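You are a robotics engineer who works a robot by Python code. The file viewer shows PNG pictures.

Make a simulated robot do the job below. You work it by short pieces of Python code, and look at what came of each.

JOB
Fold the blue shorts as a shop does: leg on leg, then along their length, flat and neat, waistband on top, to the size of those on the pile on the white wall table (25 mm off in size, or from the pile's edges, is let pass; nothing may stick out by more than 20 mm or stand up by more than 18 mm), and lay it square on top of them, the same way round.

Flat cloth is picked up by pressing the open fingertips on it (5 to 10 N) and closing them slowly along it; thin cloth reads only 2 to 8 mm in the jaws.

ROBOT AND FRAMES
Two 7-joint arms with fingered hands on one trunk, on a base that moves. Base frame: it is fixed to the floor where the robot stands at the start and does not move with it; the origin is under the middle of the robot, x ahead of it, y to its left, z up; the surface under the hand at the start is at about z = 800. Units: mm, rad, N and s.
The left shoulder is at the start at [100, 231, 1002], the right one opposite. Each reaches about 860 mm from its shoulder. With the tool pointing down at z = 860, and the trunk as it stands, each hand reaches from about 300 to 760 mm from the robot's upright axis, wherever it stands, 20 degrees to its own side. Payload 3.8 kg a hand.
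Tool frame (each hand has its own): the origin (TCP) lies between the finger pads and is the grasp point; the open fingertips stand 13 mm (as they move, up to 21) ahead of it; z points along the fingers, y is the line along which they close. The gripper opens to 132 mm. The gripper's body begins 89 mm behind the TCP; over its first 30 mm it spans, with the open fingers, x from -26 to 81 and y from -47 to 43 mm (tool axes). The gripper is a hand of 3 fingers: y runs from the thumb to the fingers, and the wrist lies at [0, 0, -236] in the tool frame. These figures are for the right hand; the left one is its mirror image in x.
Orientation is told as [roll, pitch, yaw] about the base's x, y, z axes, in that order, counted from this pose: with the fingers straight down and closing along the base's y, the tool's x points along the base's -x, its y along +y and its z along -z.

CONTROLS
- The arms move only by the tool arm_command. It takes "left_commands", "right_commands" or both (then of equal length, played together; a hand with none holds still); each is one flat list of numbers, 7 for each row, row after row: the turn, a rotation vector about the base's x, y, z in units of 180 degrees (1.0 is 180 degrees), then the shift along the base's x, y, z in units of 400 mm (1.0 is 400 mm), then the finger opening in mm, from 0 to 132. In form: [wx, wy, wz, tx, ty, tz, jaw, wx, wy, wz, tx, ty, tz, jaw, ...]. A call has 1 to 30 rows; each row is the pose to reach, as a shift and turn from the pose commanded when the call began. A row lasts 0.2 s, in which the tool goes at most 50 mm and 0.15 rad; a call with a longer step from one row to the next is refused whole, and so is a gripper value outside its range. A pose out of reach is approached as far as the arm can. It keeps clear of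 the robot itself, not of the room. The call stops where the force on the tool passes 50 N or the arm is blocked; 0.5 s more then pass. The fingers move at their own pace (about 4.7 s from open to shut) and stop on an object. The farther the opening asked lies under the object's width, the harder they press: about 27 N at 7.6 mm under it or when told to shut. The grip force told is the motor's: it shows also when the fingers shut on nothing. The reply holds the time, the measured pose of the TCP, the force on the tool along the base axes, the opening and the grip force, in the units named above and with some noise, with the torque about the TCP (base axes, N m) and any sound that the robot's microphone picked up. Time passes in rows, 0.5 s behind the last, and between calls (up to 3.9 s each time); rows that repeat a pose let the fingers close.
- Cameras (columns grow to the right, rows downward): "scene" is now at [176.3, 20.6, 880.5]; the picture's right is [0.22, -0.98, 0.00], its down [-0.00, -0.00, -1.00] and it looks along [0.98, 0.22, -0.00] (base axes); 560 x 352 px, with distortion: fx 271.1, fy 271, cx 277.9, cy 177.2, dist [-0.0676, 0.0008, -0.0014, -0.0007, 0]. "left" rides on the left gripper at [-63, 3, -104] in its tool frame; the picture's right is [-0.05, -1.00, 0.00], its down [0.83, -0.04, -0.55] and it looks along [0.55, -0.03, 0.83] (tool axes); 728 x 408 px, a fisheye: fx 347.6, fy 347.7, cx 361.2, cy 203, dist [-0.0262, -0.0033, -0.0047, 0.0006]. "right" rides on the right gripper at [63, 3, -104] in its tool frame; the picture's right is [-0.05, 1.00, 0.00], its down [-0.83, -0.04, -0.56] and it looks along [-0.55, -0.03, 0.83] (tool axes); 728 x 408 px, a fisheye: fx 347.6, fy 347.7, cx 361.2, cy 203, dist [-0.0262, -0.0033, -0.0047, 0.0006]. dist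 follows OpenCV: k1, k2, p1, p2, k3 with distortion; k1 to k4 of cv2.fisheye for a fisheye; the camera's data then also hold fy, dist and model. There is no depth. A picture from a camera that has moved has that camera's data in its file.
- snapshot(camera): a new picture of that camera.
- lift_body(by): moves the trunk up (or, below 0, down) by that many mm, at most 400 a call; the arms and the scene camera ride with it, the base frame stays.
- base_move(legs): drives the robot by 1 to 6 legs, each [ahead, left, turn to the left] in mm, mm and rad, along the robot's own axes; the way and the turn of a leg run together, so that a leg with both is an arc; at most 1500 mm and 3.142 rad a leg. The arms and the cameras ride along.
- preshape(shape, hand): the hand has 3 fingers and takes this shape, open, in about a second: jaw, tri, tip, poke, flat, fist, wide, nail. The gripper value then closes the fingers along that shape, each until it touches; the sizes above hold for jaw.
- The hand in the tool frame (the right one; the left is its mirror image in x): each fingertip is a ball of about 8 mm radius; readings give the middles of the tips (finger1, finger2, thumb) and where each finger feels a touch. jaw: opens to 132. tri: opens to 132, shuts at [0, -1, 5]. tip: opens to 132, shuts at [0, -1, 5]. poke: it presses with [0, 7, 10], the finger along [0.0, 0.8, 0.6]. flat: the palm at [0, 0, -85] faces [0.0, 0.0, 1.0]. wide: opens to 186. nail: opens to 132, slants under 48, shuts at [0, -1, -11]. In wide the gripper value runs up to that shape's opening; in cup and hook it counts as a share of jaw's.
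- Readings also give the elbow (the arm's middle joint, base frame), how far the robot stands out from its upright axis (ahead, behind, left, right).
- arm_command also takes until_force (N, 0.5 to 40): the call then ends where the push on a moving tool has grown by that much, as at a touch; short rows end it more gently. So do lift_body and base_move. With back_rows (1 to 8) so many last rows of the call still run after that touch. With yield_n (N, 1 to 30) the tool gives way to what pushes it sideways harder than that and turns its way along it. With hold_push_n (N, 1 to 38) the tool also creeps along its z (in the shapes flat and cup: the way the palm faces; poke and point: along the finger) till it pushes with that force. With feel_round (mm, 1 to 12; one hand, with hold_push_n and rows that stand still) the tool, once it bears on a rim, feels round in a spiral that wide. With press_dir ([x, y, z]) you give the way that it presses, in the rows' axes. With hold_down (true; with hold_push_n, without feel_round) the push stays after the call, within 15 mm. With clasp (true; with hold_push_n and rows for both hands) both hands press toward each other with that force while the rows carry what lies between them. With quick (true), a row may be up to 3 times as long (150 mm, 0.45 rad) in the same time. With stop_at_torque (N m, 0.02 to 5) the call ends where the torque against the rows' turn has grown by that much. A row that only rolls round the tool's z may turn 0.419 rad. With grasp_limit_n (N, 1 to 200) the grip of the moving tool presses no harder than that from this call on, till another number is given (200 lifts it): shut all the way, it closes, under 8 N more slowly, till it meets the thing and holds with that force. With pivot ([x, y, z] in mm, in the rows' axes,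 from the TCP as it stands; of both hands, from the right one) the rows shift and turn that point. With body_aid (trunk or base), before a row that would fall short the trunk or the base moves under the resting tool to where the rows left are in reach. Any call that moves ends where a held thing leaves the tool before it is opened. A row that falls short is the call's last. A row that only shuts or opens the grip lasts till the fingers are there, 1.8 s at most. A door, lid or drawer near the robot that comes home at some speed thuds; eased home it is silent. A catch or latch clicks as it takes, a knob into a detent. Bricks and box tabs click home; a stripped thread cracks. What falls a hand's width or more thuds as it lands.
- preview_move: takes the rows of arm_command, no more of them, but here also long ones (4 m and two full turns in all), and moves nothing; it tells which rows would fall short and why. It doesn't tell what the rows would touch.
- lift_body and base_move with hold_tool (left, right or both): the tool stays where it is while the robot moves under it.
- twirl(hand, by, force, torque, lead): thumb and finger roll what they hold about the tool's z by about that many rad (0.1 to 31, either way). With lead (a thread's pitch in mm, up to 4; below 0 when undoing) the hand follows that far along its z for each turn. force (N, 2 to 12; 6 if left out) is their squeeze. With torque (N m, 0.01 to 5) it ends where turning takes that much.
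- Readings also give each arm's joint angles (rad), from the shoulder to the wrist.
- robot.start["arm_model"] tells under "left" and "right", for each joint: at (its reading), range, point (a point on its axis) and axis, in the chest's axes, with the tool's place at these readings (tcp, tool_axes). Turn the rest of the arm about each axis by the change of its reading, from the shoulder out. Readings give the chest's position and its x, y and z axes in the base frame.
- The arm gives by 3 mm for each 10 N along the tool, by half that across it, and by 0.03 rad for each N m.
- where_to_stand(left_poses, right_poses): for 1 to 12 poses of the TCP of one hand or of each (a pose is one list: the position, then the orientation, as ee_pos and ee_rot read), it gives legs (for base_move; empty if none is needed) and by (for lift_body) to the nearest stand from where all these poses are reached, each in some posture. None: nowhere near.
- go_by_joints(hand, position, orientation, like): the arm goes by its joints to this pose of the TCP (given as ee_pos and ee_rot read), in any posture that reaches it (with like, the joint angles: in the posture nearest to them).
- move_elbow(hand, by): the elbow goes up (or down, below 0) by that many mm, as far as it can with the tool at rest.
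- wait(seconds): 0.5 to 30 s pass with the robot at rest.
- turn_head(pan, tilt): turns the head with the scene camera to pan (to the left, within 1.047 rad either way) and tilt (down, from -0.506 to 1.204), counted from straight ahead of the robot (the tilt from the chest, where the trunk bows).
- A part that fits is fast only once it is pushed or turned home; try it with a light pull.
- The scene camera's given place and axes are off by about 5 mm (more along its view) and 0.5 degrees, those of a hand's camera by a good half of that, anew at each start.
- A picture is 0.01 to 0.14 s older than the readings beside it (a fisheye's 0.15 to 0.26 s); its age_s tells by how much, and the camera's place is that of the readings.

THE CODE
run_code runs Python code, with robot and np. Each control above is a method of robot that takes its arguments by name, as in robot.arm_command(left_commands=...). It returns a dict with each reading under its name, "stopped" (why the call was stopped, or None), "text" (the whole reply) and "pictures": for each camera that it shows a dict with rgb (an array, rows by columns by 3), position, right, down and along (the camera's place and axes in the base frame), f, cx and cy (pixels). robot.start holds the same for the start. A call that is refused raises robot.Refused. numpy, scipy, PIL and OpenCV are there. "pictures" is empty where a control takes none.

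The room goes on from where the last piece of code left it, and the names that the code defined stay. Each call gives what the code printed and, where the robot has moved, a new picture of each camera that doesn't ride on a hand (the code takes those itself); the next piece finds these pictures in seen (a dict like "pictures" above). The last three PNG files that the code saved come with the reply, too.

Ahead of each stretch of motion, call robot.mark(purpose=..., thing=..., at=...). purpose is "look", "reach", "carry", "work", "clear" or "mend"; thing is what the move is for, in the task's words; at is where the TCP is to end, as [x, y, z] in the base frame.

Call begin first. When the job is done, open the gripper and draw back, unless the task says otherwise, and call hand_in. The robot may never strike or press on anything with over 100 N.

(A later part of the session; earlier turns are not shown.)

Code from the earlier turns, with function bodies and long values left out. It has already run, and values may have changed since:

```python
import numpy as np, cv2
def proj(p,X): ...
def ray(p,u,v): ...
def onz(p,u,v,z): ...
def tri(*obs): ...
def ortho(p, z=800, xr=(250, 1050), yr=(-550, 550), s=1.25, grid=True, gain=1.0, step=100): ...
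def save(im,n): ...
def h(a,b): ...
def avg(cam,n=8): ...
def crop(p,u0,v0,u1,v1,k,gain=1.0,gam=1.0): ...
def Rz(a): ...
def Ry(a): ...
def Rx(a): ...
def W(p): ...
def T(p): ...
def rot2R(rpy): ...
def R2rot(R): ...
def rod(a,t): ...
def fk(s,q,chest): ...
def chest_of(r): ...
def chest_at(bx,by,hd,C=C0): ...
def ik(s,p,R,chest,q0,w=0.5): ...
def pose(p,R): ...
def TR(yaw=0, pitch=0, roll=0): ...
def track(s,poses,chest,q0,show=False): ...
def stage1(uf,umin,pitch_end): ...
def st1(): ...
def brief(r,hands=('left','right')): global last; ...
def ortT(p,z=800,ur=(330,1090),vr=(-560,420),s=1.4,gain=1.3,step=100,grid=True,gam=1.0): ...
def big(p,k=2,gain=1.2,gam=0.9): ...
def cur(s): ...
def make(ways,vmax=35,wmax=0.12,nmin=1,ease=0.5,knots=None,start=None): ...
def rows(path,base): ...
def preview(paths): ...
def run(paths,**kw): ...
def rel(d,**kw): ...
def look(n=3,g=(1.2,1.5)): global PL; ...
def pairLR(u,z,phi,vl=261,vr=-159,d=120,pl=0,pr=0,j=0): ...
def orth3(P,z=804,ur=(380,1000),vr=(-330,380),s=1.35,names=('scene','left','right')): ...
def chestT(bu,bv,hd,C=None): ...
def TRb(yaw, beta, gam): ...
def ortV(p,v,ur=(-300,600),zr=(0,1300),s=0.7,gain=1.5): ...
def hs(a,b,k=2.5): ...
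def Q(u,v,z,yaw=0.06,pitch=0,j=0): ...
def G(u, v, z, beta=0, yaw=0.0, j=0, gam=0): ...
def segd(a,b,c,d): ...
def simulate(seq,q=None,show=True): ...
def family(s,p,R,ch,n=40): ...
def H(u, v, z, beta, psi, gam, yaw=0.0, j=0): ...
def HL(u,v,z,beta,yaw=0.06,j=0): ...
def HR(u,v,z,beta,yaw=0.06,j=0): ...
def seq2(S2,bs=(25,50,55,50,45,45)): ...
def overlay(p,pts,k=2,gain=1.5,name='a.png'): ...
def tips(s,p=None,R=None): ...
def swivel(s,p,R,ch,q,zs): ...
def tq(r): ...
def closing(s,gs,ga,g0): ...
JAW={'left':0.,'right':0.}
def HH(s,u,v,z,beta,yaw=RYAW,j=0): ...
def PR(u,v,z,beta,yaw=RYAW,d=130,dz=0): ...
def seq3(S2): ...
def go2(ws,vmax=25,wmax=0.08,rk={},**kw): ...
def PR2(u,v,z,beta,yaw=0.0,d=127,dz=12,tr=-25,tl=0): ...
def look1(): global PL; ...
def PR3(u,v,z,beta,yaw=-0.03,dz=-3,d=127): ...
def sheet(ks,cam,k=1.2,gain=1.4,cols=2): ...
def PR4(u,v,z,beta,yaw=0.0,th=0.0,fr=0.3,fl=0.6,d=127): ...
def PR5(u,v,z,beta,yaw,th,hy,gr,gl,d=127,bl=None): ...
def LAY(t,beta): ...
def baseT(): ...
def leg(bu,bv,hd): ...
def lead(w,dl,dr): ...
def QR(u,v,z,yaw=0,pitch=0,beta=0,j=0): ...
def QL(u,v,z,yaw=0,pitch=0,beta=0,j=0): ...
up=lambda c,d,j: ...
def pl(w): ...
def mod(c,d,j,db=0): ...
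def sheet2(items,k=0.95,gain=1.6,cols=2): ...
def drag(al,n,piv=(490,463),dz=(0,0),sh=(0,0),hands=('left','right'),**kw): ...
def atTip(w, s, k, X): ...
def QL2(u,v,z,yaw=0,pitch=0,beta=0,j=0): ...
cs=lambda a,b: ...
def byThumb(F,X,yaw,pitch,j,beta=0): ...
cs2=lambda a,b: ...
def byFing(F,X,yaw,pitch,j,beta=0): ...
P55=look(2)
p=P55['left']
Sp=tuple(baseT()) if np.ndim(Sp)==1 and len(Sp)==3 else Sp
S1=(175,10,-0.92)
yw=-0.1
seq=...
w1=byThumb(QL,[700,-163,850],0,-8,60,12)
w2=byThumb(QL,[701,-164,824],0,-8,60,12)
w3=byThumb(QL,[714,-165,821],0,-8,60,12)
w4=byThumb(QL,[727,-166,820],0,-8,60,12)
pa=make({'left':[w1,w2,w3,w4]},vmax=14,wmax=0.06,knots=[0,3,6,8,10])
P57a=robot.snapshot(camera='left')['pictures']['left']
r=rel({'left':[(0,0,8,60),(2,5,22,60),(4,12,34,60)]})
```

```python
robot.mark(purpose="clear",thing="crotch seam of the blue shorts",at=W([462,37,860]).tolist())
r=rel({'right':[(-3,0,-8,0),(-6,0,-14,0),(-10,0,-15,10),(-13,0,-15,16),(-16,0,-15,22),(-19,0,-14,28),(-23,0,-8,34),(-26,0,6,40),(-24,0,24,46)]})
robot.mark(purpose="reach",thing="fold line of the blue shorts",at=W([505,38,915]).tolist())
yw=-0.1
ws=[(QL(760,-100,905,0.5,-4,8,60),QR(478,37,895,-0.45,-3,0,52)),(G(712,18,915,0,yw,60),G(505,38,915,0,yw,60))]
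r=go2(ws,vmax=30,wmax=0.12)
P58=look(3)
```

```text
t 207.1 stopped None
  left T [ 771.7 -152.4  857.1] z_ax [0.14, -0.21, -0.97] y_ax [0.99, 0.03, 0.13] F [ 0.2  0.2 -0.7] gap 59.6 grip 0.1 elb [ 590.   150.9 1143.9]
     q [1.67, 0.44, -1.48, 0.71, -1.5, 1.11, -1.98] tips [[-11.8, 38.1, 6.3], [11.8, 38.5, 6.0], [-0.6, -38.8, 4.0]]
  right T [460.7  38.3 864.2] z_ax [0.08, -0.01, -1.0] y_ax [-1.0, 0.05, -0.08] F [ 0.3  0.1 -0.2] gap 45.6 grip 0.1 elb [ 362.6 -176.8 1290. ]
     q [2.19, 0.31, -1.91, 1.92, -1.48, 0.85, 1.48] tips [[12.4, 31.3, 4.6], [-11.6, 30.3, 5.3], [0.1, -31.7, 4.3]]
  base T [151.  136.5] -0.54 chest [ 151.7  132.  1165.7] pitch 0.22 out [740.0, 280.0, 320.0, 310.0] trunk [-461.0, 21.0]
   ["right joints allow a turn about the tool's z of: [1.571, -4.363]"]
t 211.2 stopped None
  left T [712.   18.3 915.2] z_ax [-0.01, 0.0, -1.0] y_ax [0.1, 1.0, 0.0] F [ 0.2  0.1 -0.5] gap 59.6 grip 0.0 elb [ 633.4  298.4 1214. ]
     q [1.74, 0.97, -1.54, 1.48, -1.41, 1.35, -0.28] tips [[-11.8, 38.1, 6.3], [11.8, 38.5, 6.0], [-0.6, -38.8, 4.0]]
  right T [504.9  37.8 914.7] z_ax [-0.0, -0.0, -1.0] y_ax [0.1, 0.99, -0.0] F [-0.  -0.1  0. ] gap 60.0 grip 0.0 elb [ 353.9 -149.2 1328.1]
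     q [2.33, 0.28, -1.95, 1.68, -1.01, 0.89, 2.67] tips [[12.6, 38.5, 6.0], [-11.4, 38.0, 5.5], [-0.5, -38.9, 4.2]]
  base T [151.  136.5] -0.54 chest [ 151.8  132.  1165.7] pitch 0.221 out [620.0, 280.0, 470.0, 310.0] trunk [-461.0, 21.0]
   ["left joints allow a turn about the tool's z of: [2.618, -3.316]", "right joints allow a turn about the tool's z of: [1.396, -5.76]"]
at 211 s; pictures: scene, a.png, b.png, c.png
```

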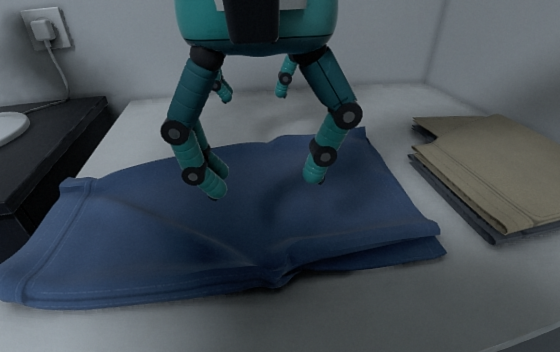

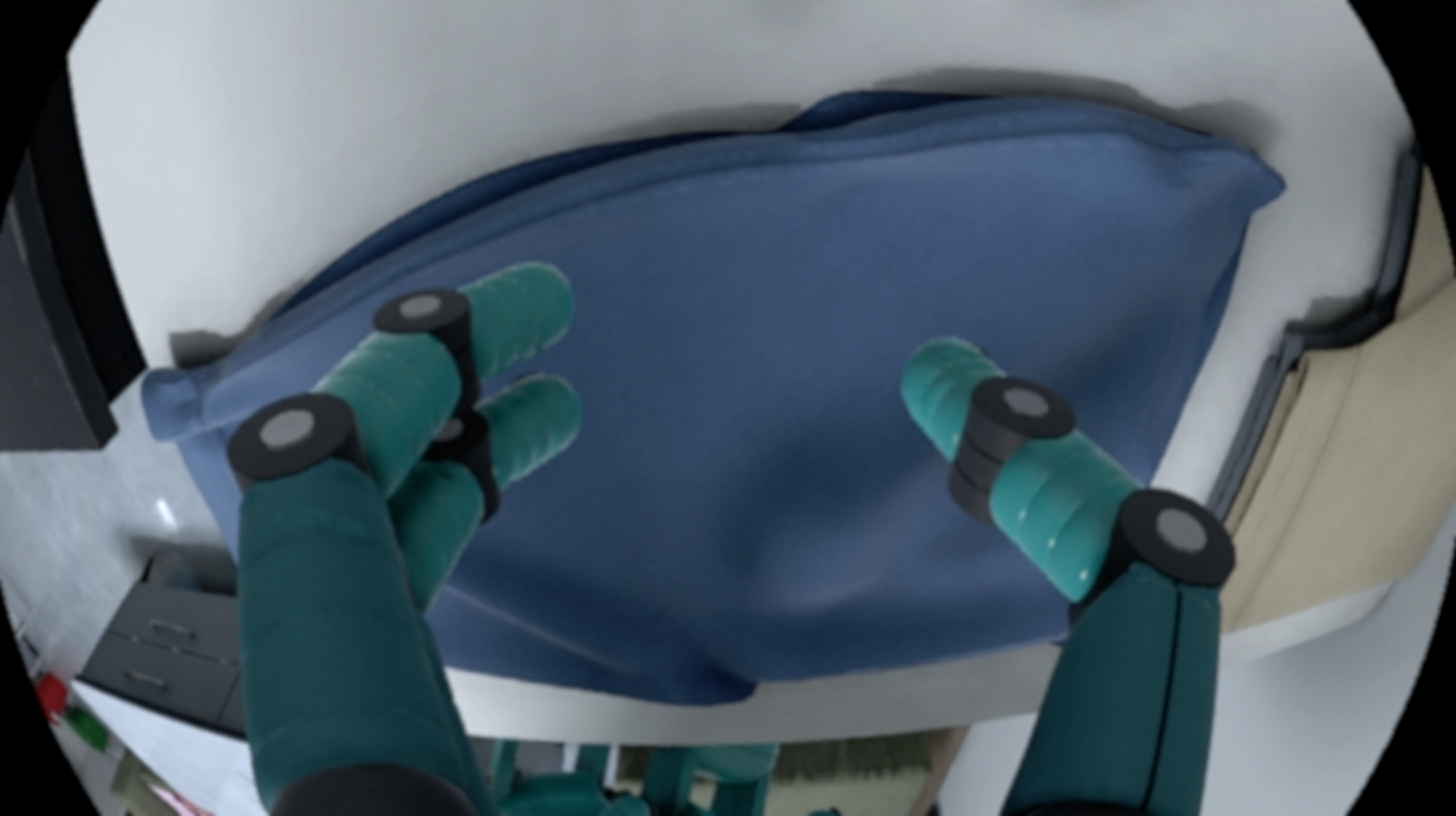

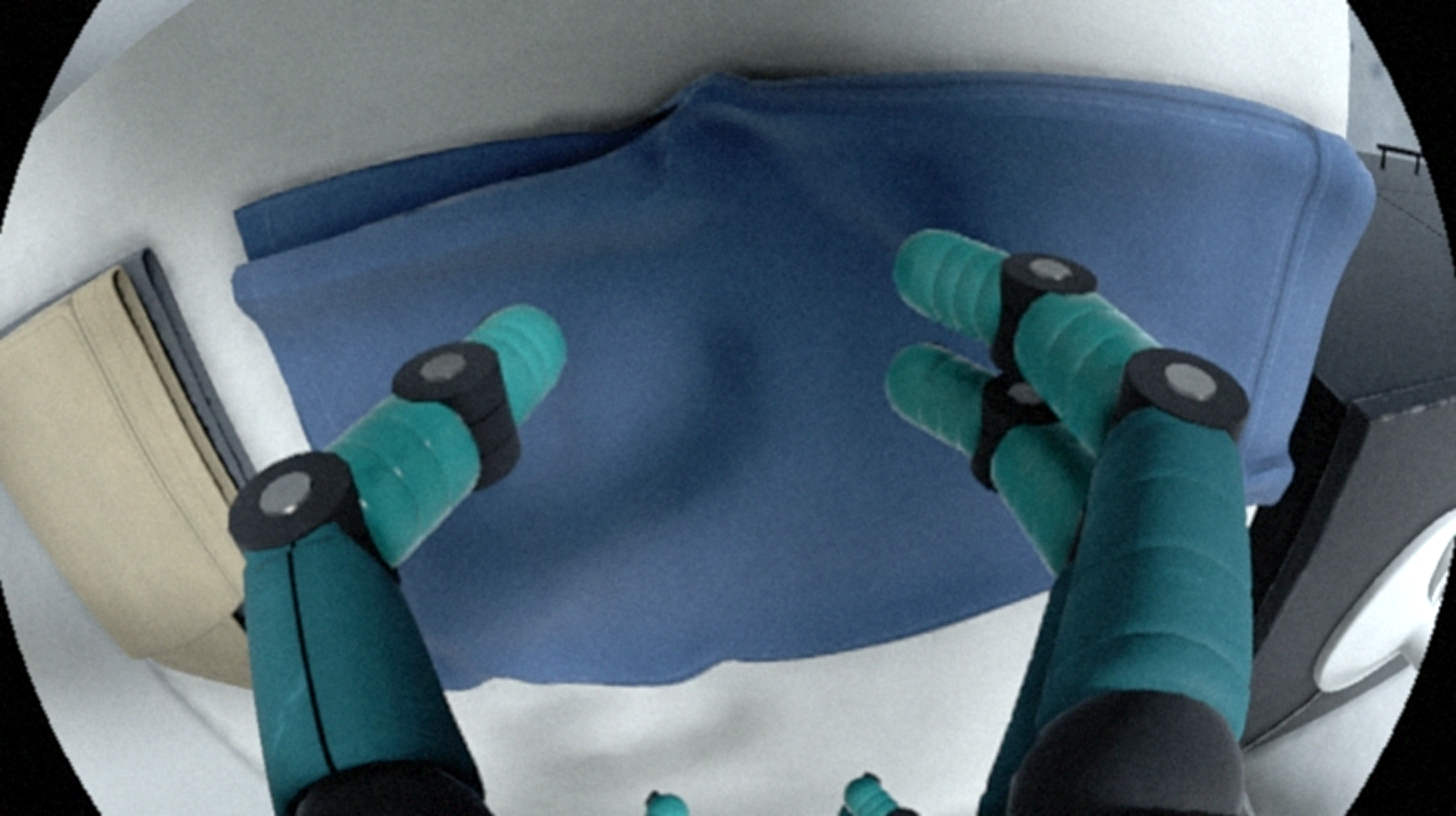

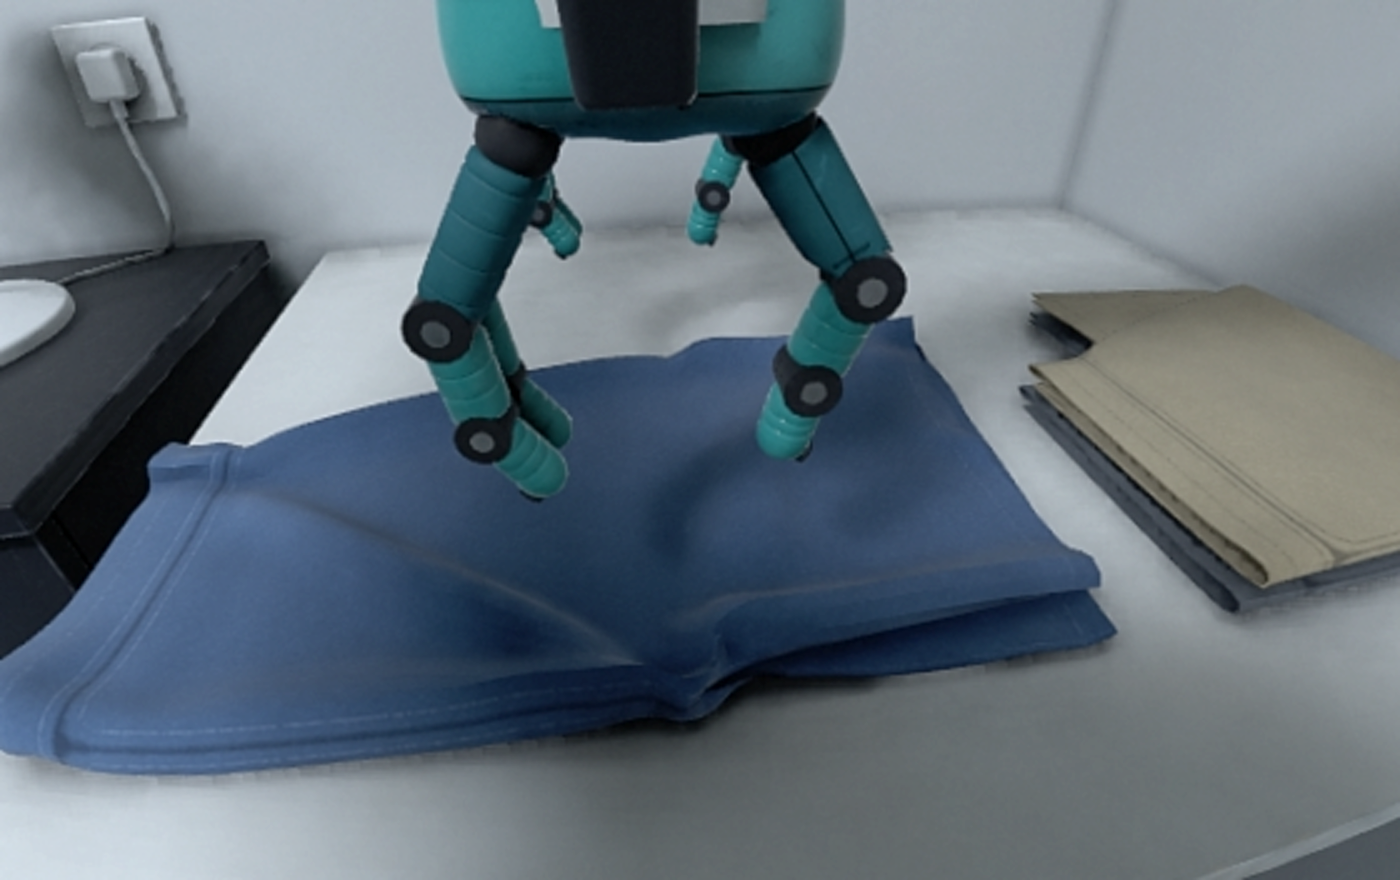

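```python
pl,pr,ps=P58['left'],P58['right'],P58['scene']
a=ortT(pl,810,(430,800),(-230,350),2.2,1.4,50); b=ortT(pr,810,(430,800),(-230,350),2.2,1.6,50); c=ortT(ps,810,(430,800),(-230,350),2.2,1.6,50)
save(a,'a.png'); save(b,'b.png'); save(c,'c.png')
def t3(nm,l=None,r_=None,s_=None):
    ob=[]
    if l: ob.append((pl,*h(*l)))
    if r_: ob.append((pr,*h(*r_)))
    if s_: ob.append((ps,*hs(*s_)))
    X,res=tri(*ob); print(nm,T(X).round(1),[x.tolist() for x in res])
t3('up outer hem',l=(1286,185),s_=(912,318))
t3('notch up',l=(790,137),r_=(722,661),s_=(668,357))
t3('low inner hem',r_=(233,212),s_=(1117,632))
t3('up inner hem',r_=(236,268),s_=(1099,586))
t3('crotch',l=(755,692),r_=(690,88),s_=(715,700))
t3('far waist',l=(148,372),r_=(1275,503),s_=(158,449))
```

```text
up outer hem [ 734.4 -177.2  829.3] [[-6.5, -2.7], [2.4, -2.2]]
notch up [732.    0.6 813.5] [[-4.5, -0.5], [-1.2, -0.4], [0.9, -0.5]]
low inner hem [ 466.1 -137.2  816.9] [[0.9, -0.4], [0.7, -0.4]]
up inner hem [ 486.2 -141.9  821.3] [[1.0, -0.5], [0.7, -0.5]]
crotch [465.9  25.2 822.9] [[-10.8, -0.8], [-15.6, 1.2], [2.7, -1.1]]
far waist [669.5 292.7 821.2] [[-5.9, 3.0], [-4.0, -4.2], [1.3, -0.6]]
at 211 s; pictures: a.png, b.png, c.png
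```

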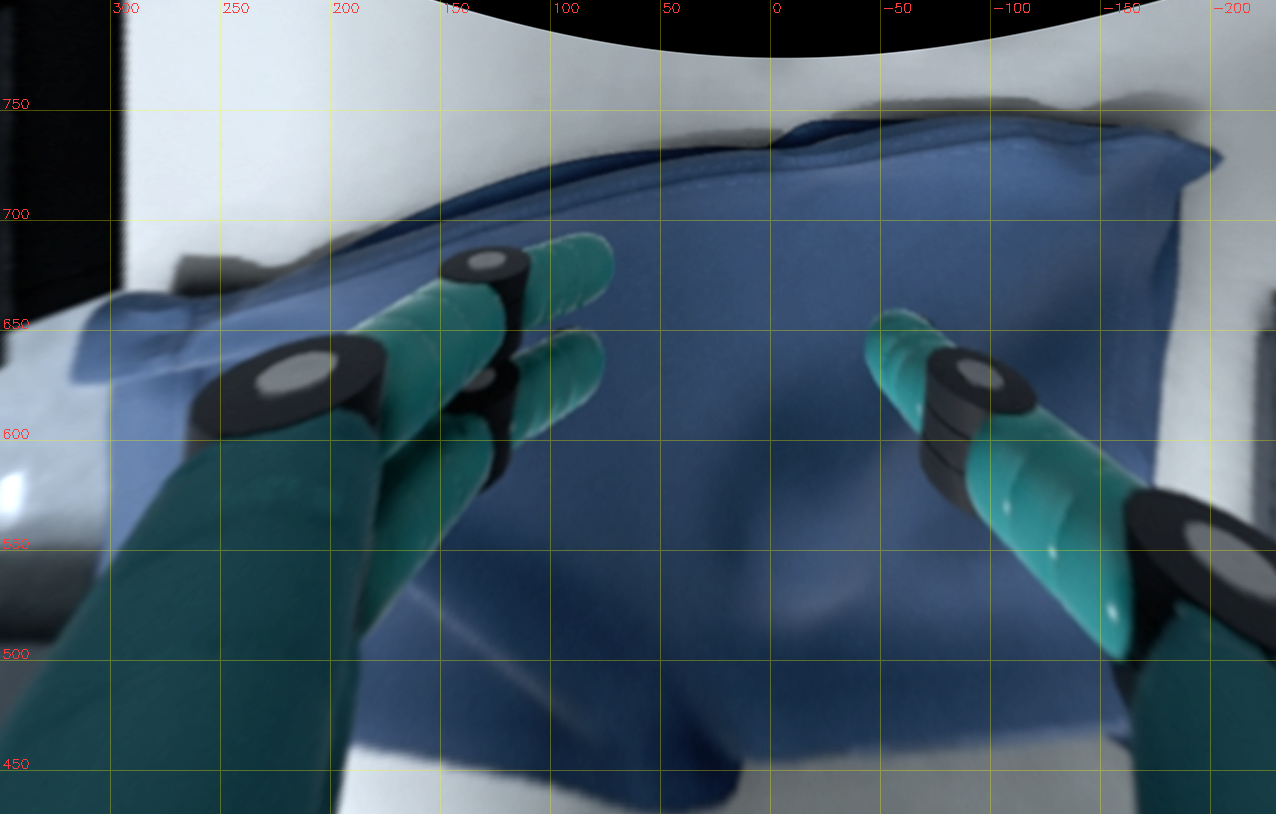

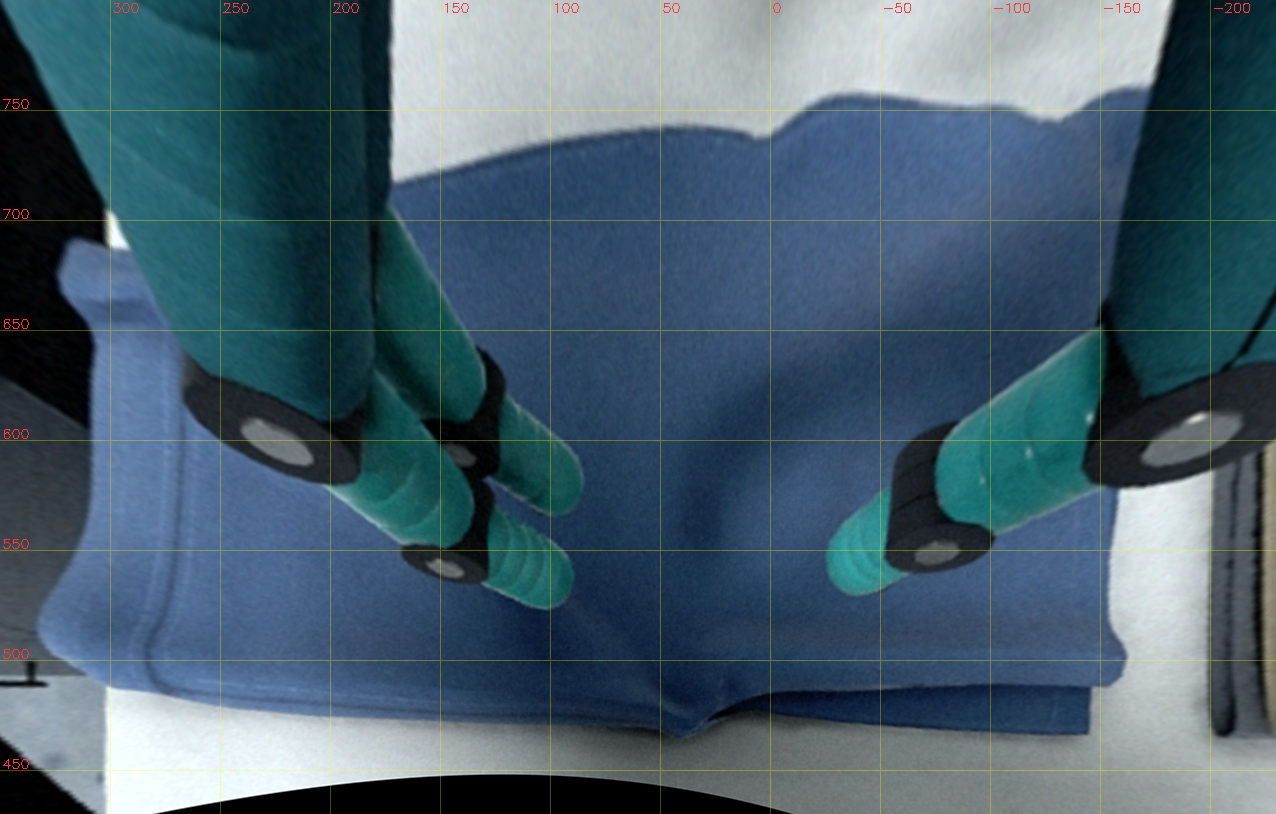

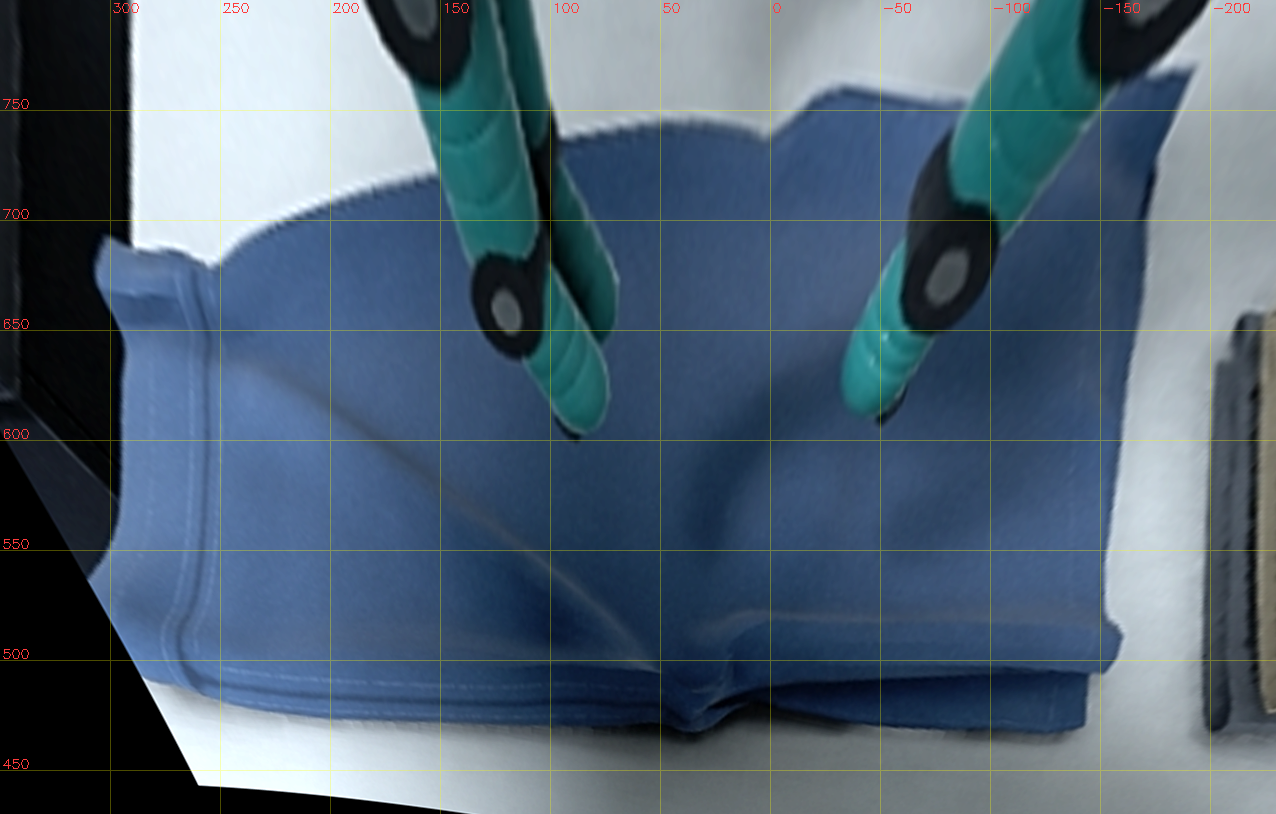

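```python
robot.mark(purpose="reach",thing="fold line of the blue shorts",at=W([505,48,821]).tolist())
yw=-0.11
r=go2([(G(708,25,850,0,yw,60),G(505,48,850,0,yw,60)),(G(708,25,825,0,yw,60),G(505,48,825,0,yw,60))],vmax=22,wmax=0.08)
tq(r)
r=rel({'left':[(0,0,0,60)]*5,'right':[(0,0,0,60)]*5},hold_push_n=8)
tq(r)
P59=look(2)
```

```text
t 212.8 stopped None
  left T [708.1  25.5 824.3] z_ax [-0.0, -0.0, -1.0] y_ax [0.11, 0.99, -0.0] F [ 0.1 -0.1 -0.4] gap 59.6 grip 0.0 elb [ 634.8  294.6 1170. ]
     q [1.6, 0.91, -1.61, 1.45, -1.51, 1.19, -0.27] tips [[-11.8, 38.1, 6.3], [11.8, 38.5, 6.0], [-0.6, -38.8, 4.0]]
  right T [505.1  47.9 824.8] z_ax [0.0, 0.0, -1.0] y_ax [0.11, 0.99, 0.0] F [ 0.4 -0.2  0.5] gap 60.0 grip 0.1 elb [ 379.  -126.4 1270.2]
     q [2.2, 0.13, -2.06, 1.6, -1.11, 0.74, 2.74] tips [[12.6, 38.5, 6.0], [-11.4, 38.0, 5.5], [-0.5, -38.9, 4.2]]
  base T [151.  136.6] -0.54 chest [ 151.7  132.1 1165.9] pitch 0.22 out [610.0, 280.0, 470.0, 310.0] trunk [-461.0, 21.0]
   ["left joints allow a turn about the tool's z of: [2.618, -3.316]", "right joints allow a turn about the tool's z of: [1.222, -5.76]"]
left tool F [-0.1 -0.1  0.4] tool M (Ncm) [-2.  2. -0.] tip bottoms z [809.8, 810.1, 812.5]
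right tool F [-0.4 -0.2 -0.5] tool M (Ncm) [-2.1  5.  -1. ] tip bottoms z [811.0, 811.5, 812.4]
t 214.3 stopped None
  left T [707.9  24.7 819.2] z_ax [0.0, 0.0, -1.0] y_ax [0.11, 0.99, 0.0] F [0.6 1.6 7.6] gap 60.4 grip 0.0 elb [ 634.5  291.3 1165.9]
     q [1.6, 0.9, -1.61, 1.44, -1.52, 1.18, -0.27] tips [[-11.8, 38.1, 6.3], [11.6, 38.0, 5.0], [-0.6, -38.8, 4.0]]
  right T [505.3  48.6 819.2] z_ax [0.0, 0.01, -1.0] y_ax [0.11, 0.99, 0.01] F [ 1.7 -0.4  7.5] gap 60.0 grip 0.0 elb [ 380.  -126.6 1264.9]
     q [2.19, 0.12, -2.07, 1.59, -1.12, 0.73, 2.74] tips [[11.6, 38.8, 5.4], [-11.8, 37.9, 4.9], [-0.5, -38.9, 4.2]]
  base T [151.  136.6] -0.54 chest [ 150.9  132.5 1166. ] pitch 0.219 out [610.0, 280.0, 460.0, 310.0] trunk [-461.0, 21.0]
   ['left_mean force: [0.27, 0.86, 5.67]', 'right_mean force: [1.48, -0.2, 4.39]', "left joints allow a turn about the tool's z of: [2.618, -3.316]", "right joints allow a turn about the tool's z of: [1.222, -5.76]"]
left tool F [-0.4  1.7 -7.6] tool M (Ncm) [-16.1   3.7  -1. ] tip bottoms z [805.0, 806.3, 807.1]
right tool F [-1.7 -0.1 -7.5] tool M (Ncm) [-17.2  10.7   0.2] tip bottoms z [806.2, 806.7, 806.6]
at 214 s; pictures: scene, a.png, b.png, c.png
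```

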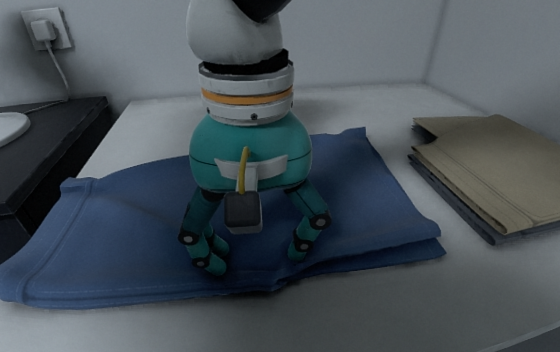

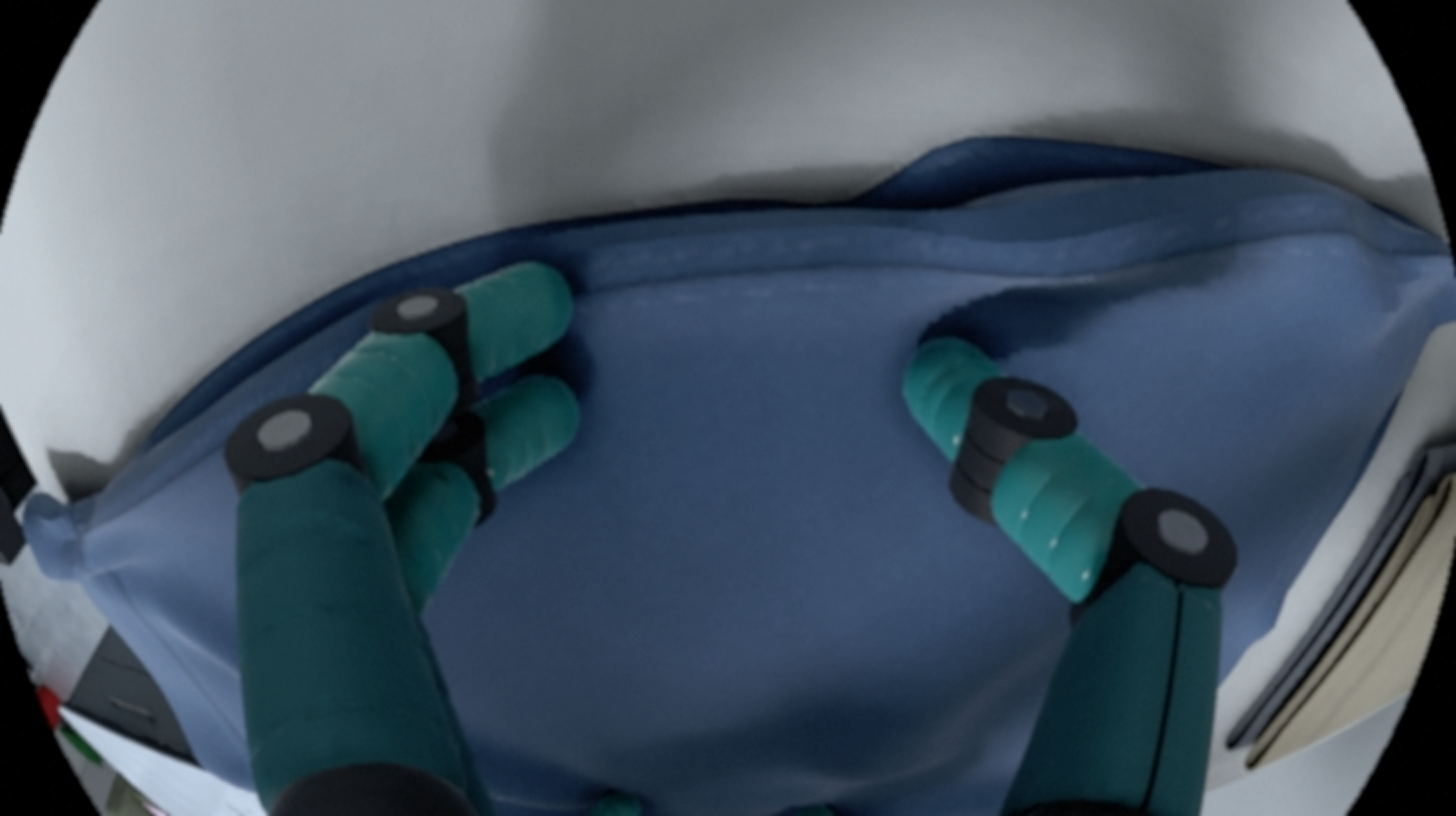

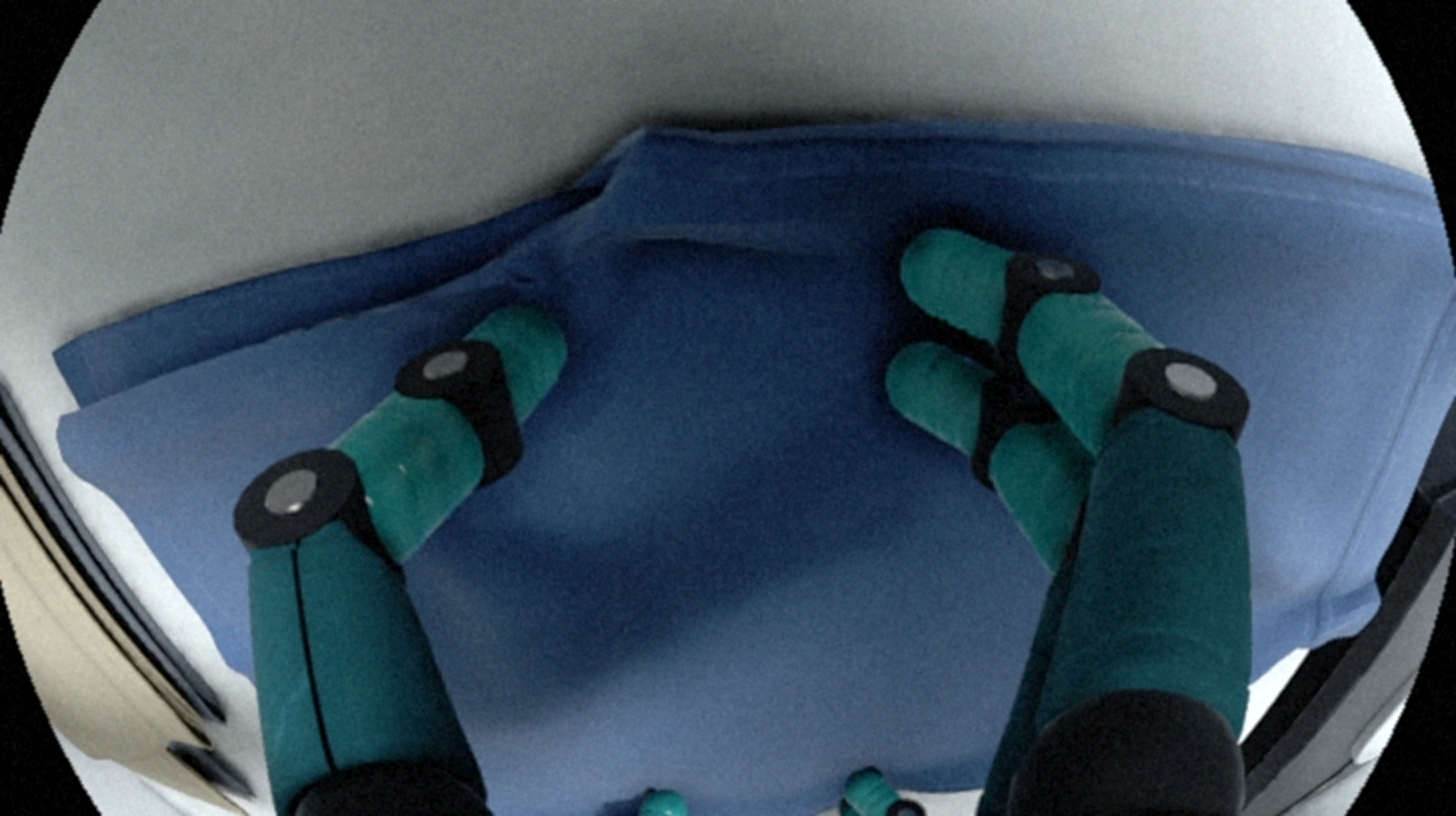

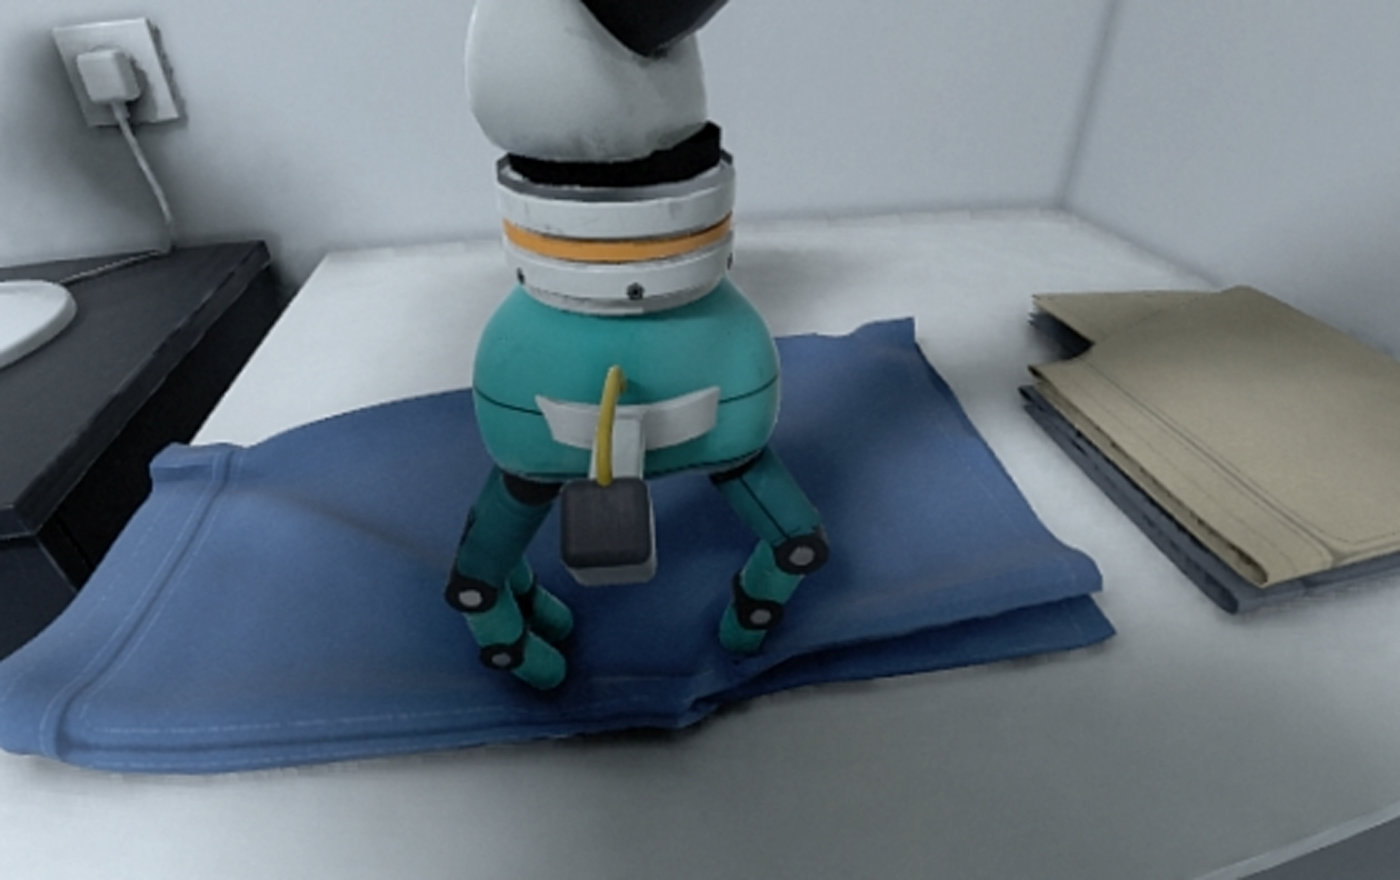

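```python
robot.mark(purpose="reach",thing="fold line of the blue shorts (pinch it up)",at=W([505,48,820]).tolist())
rv=(W([1,0,0])*0.8/180).tolist()
js=np.linspace(57,24,12)
cmd=[float(x) for j in js for x in rv+[0,0,0,j]]
r=robot.arm_command(left_commands=cmd,right_commands=cmd,hold_push_n=8,grasp_limit_n=18)
JAW['left']=JAW['right']=24
brief(r); tq(r)
P60=look(2)
```

```text
t 221.0 stopped None
  left T [707.4  23.8 818. ] z_ax [0.01, 0.01, -1.0] y_ax [0.12, 0.99, 0.01] F [-0.1 -0.4 10.6] gap 22.8 grip 0.1 elb [ 634.1  289.3 1165.1]
     q [1.6, 0.89, -1.61, 1.44, -1.52, 1.19, -0.27] tips [[-11.7, 15.5, 4.1], [12.1, 16.0, 3.7], [-0.6, -18.1, 2.6]]
  right T [505.3  48.  817.3] z_ax [0.01, 0.02, -1.0] y_ax [0.11, 0.99, 0.02] F [ 0.  -0.6 10.8] gap 23.6 grip 0.1 elb [ 379.9 -127.4 1265. ]
     q [2.19, 0.12, -2.08, 1.59, -1.12, 0.72, 2.74] tips [[11.6, 16.9, 4.1], [-12.2, 15.7, 4.0], [0.4, -18.0, 3.0]]
  base T [151.  136.5] -0.54 chest [ 150.4  132.3 1166.1] pitch 0.218 out [610.0, 280.0, 460.0, 320.0] trunk [-461.0, 21.0]
left tool F [ -0.   -0.3 -10.6] tool M (Ncm) [-6.  -1.1  0. ] tip bottoms z [806.1, 806.4, 807.2]
right tool F [ -0.1  -0.4 -10.8] tool M (Ncm) [-0.  1.  0.] tip bottoms z [805.5, 805.7, 806.0]
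at 222 s; pictures: scene, a.png, b.png, c.png
```

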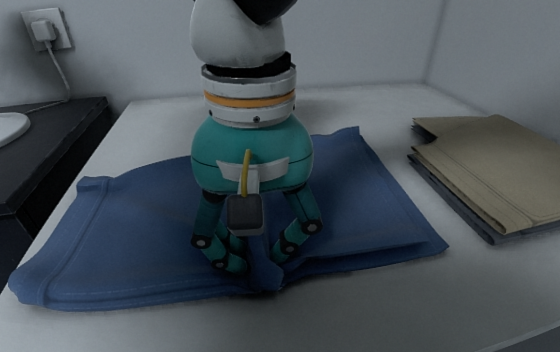

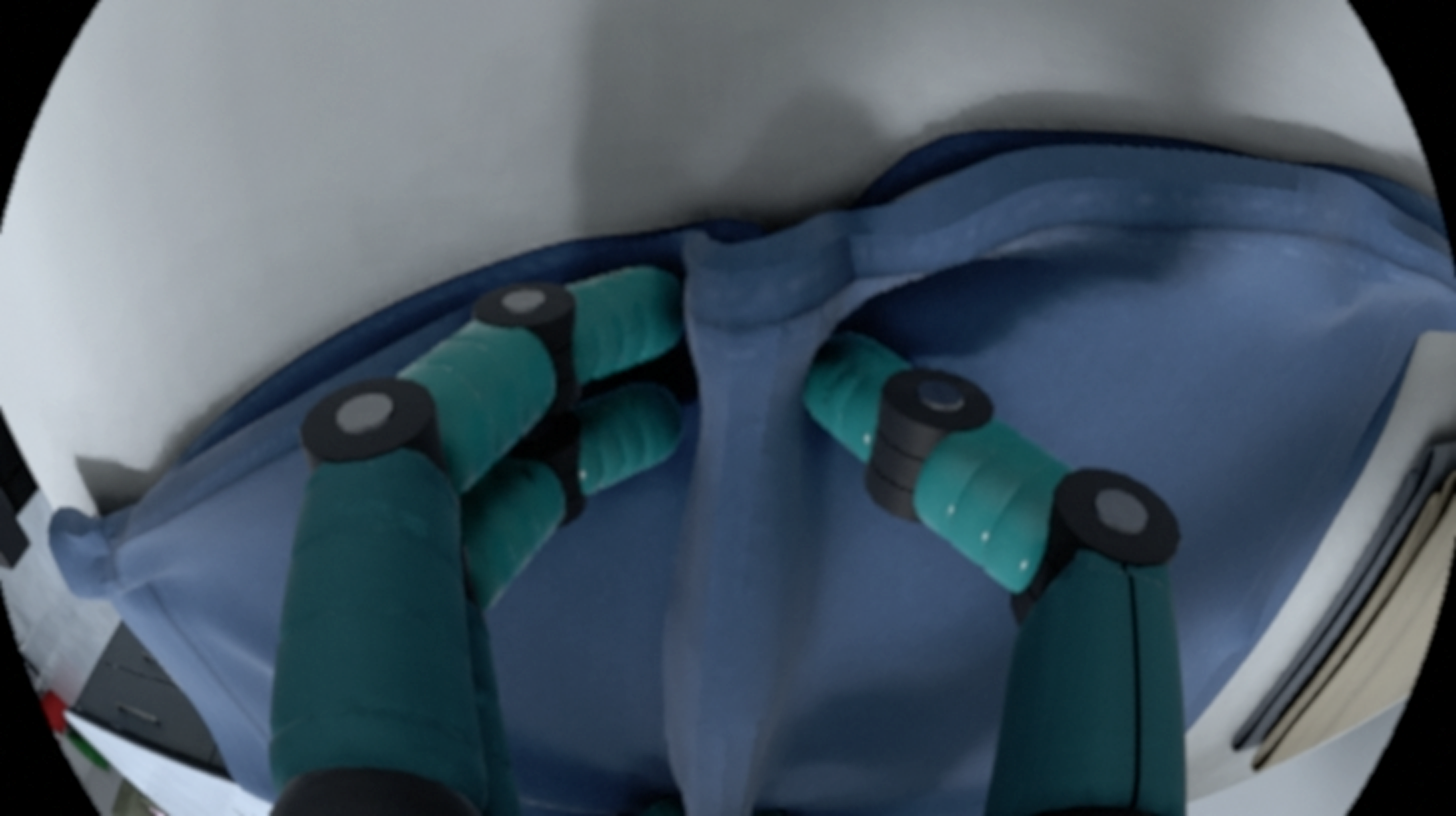

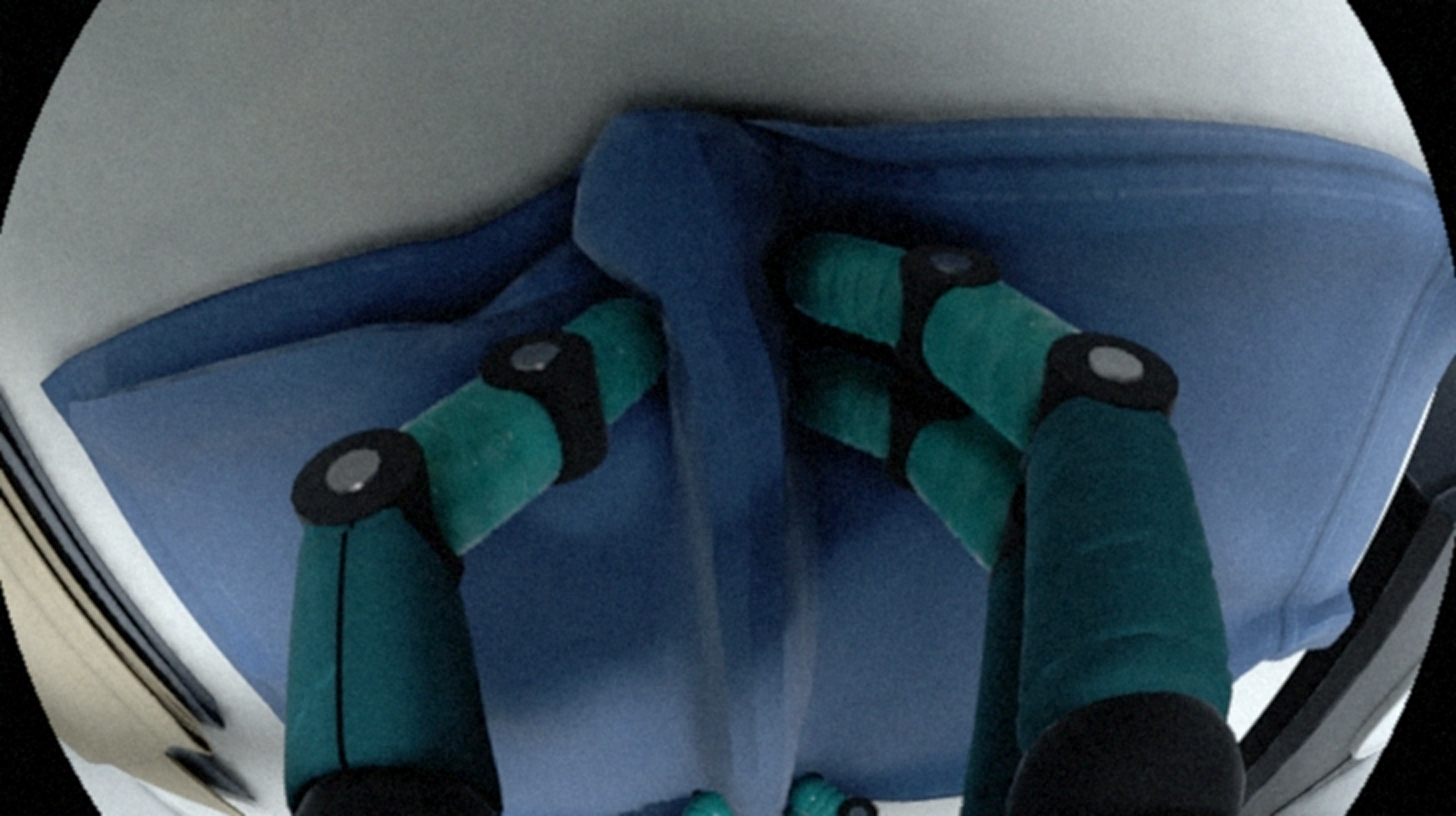

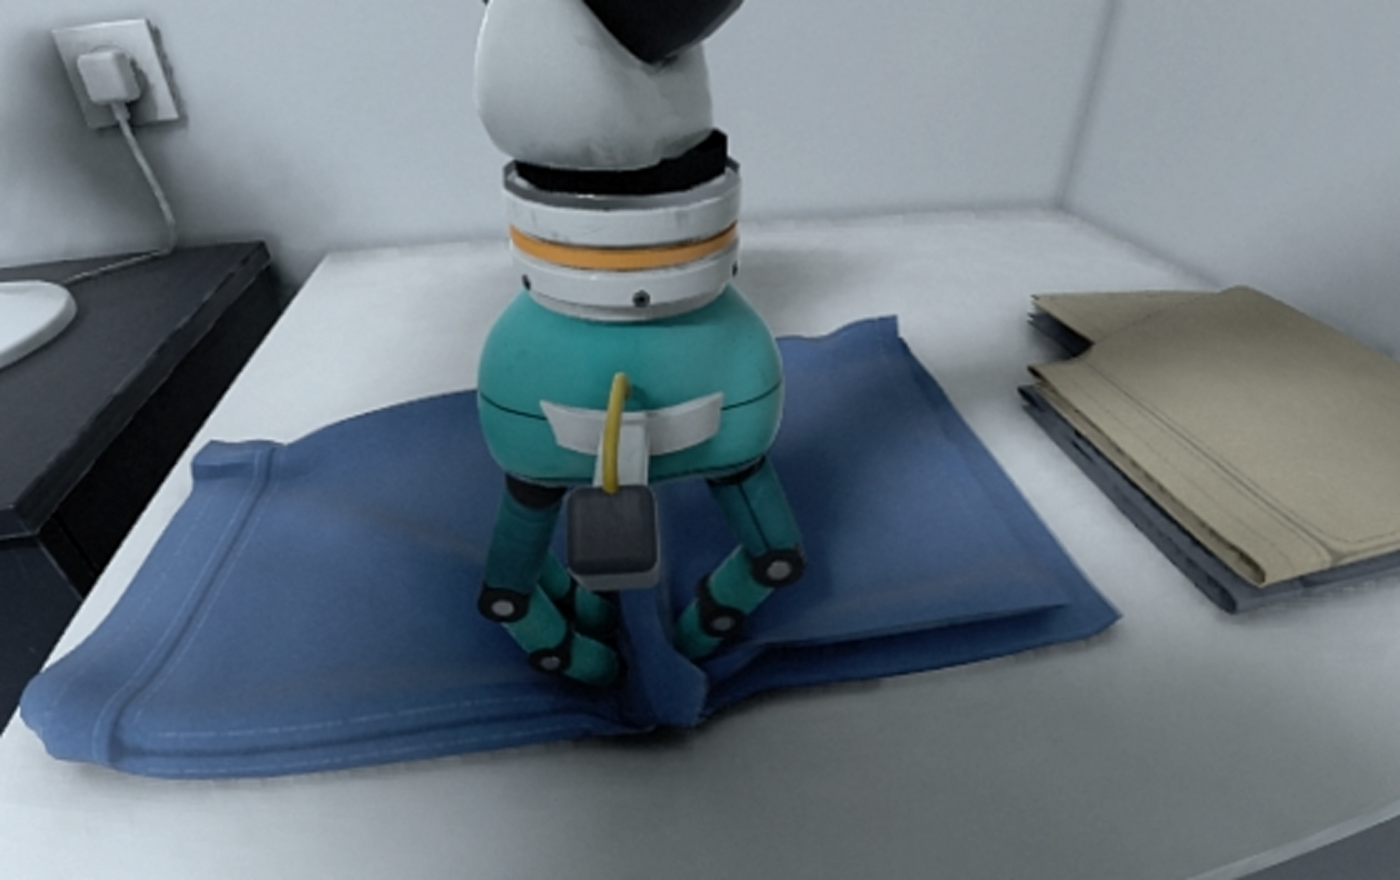

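```python
ps=avg('scene',8); pr=avg('right',8); pl=avg('left',4)
save(crop(ps,200,220,360,310,9,2.6,0.8),'a.png')
save(crop(pr,200,40,480,200,5,2.6,0.8),'b.png')
save(crop(pl,250,50,520,210,5,2.0,0.8),'c.png')
```

```text
at 222 s; pictures: a.png, b.png, c.png
```

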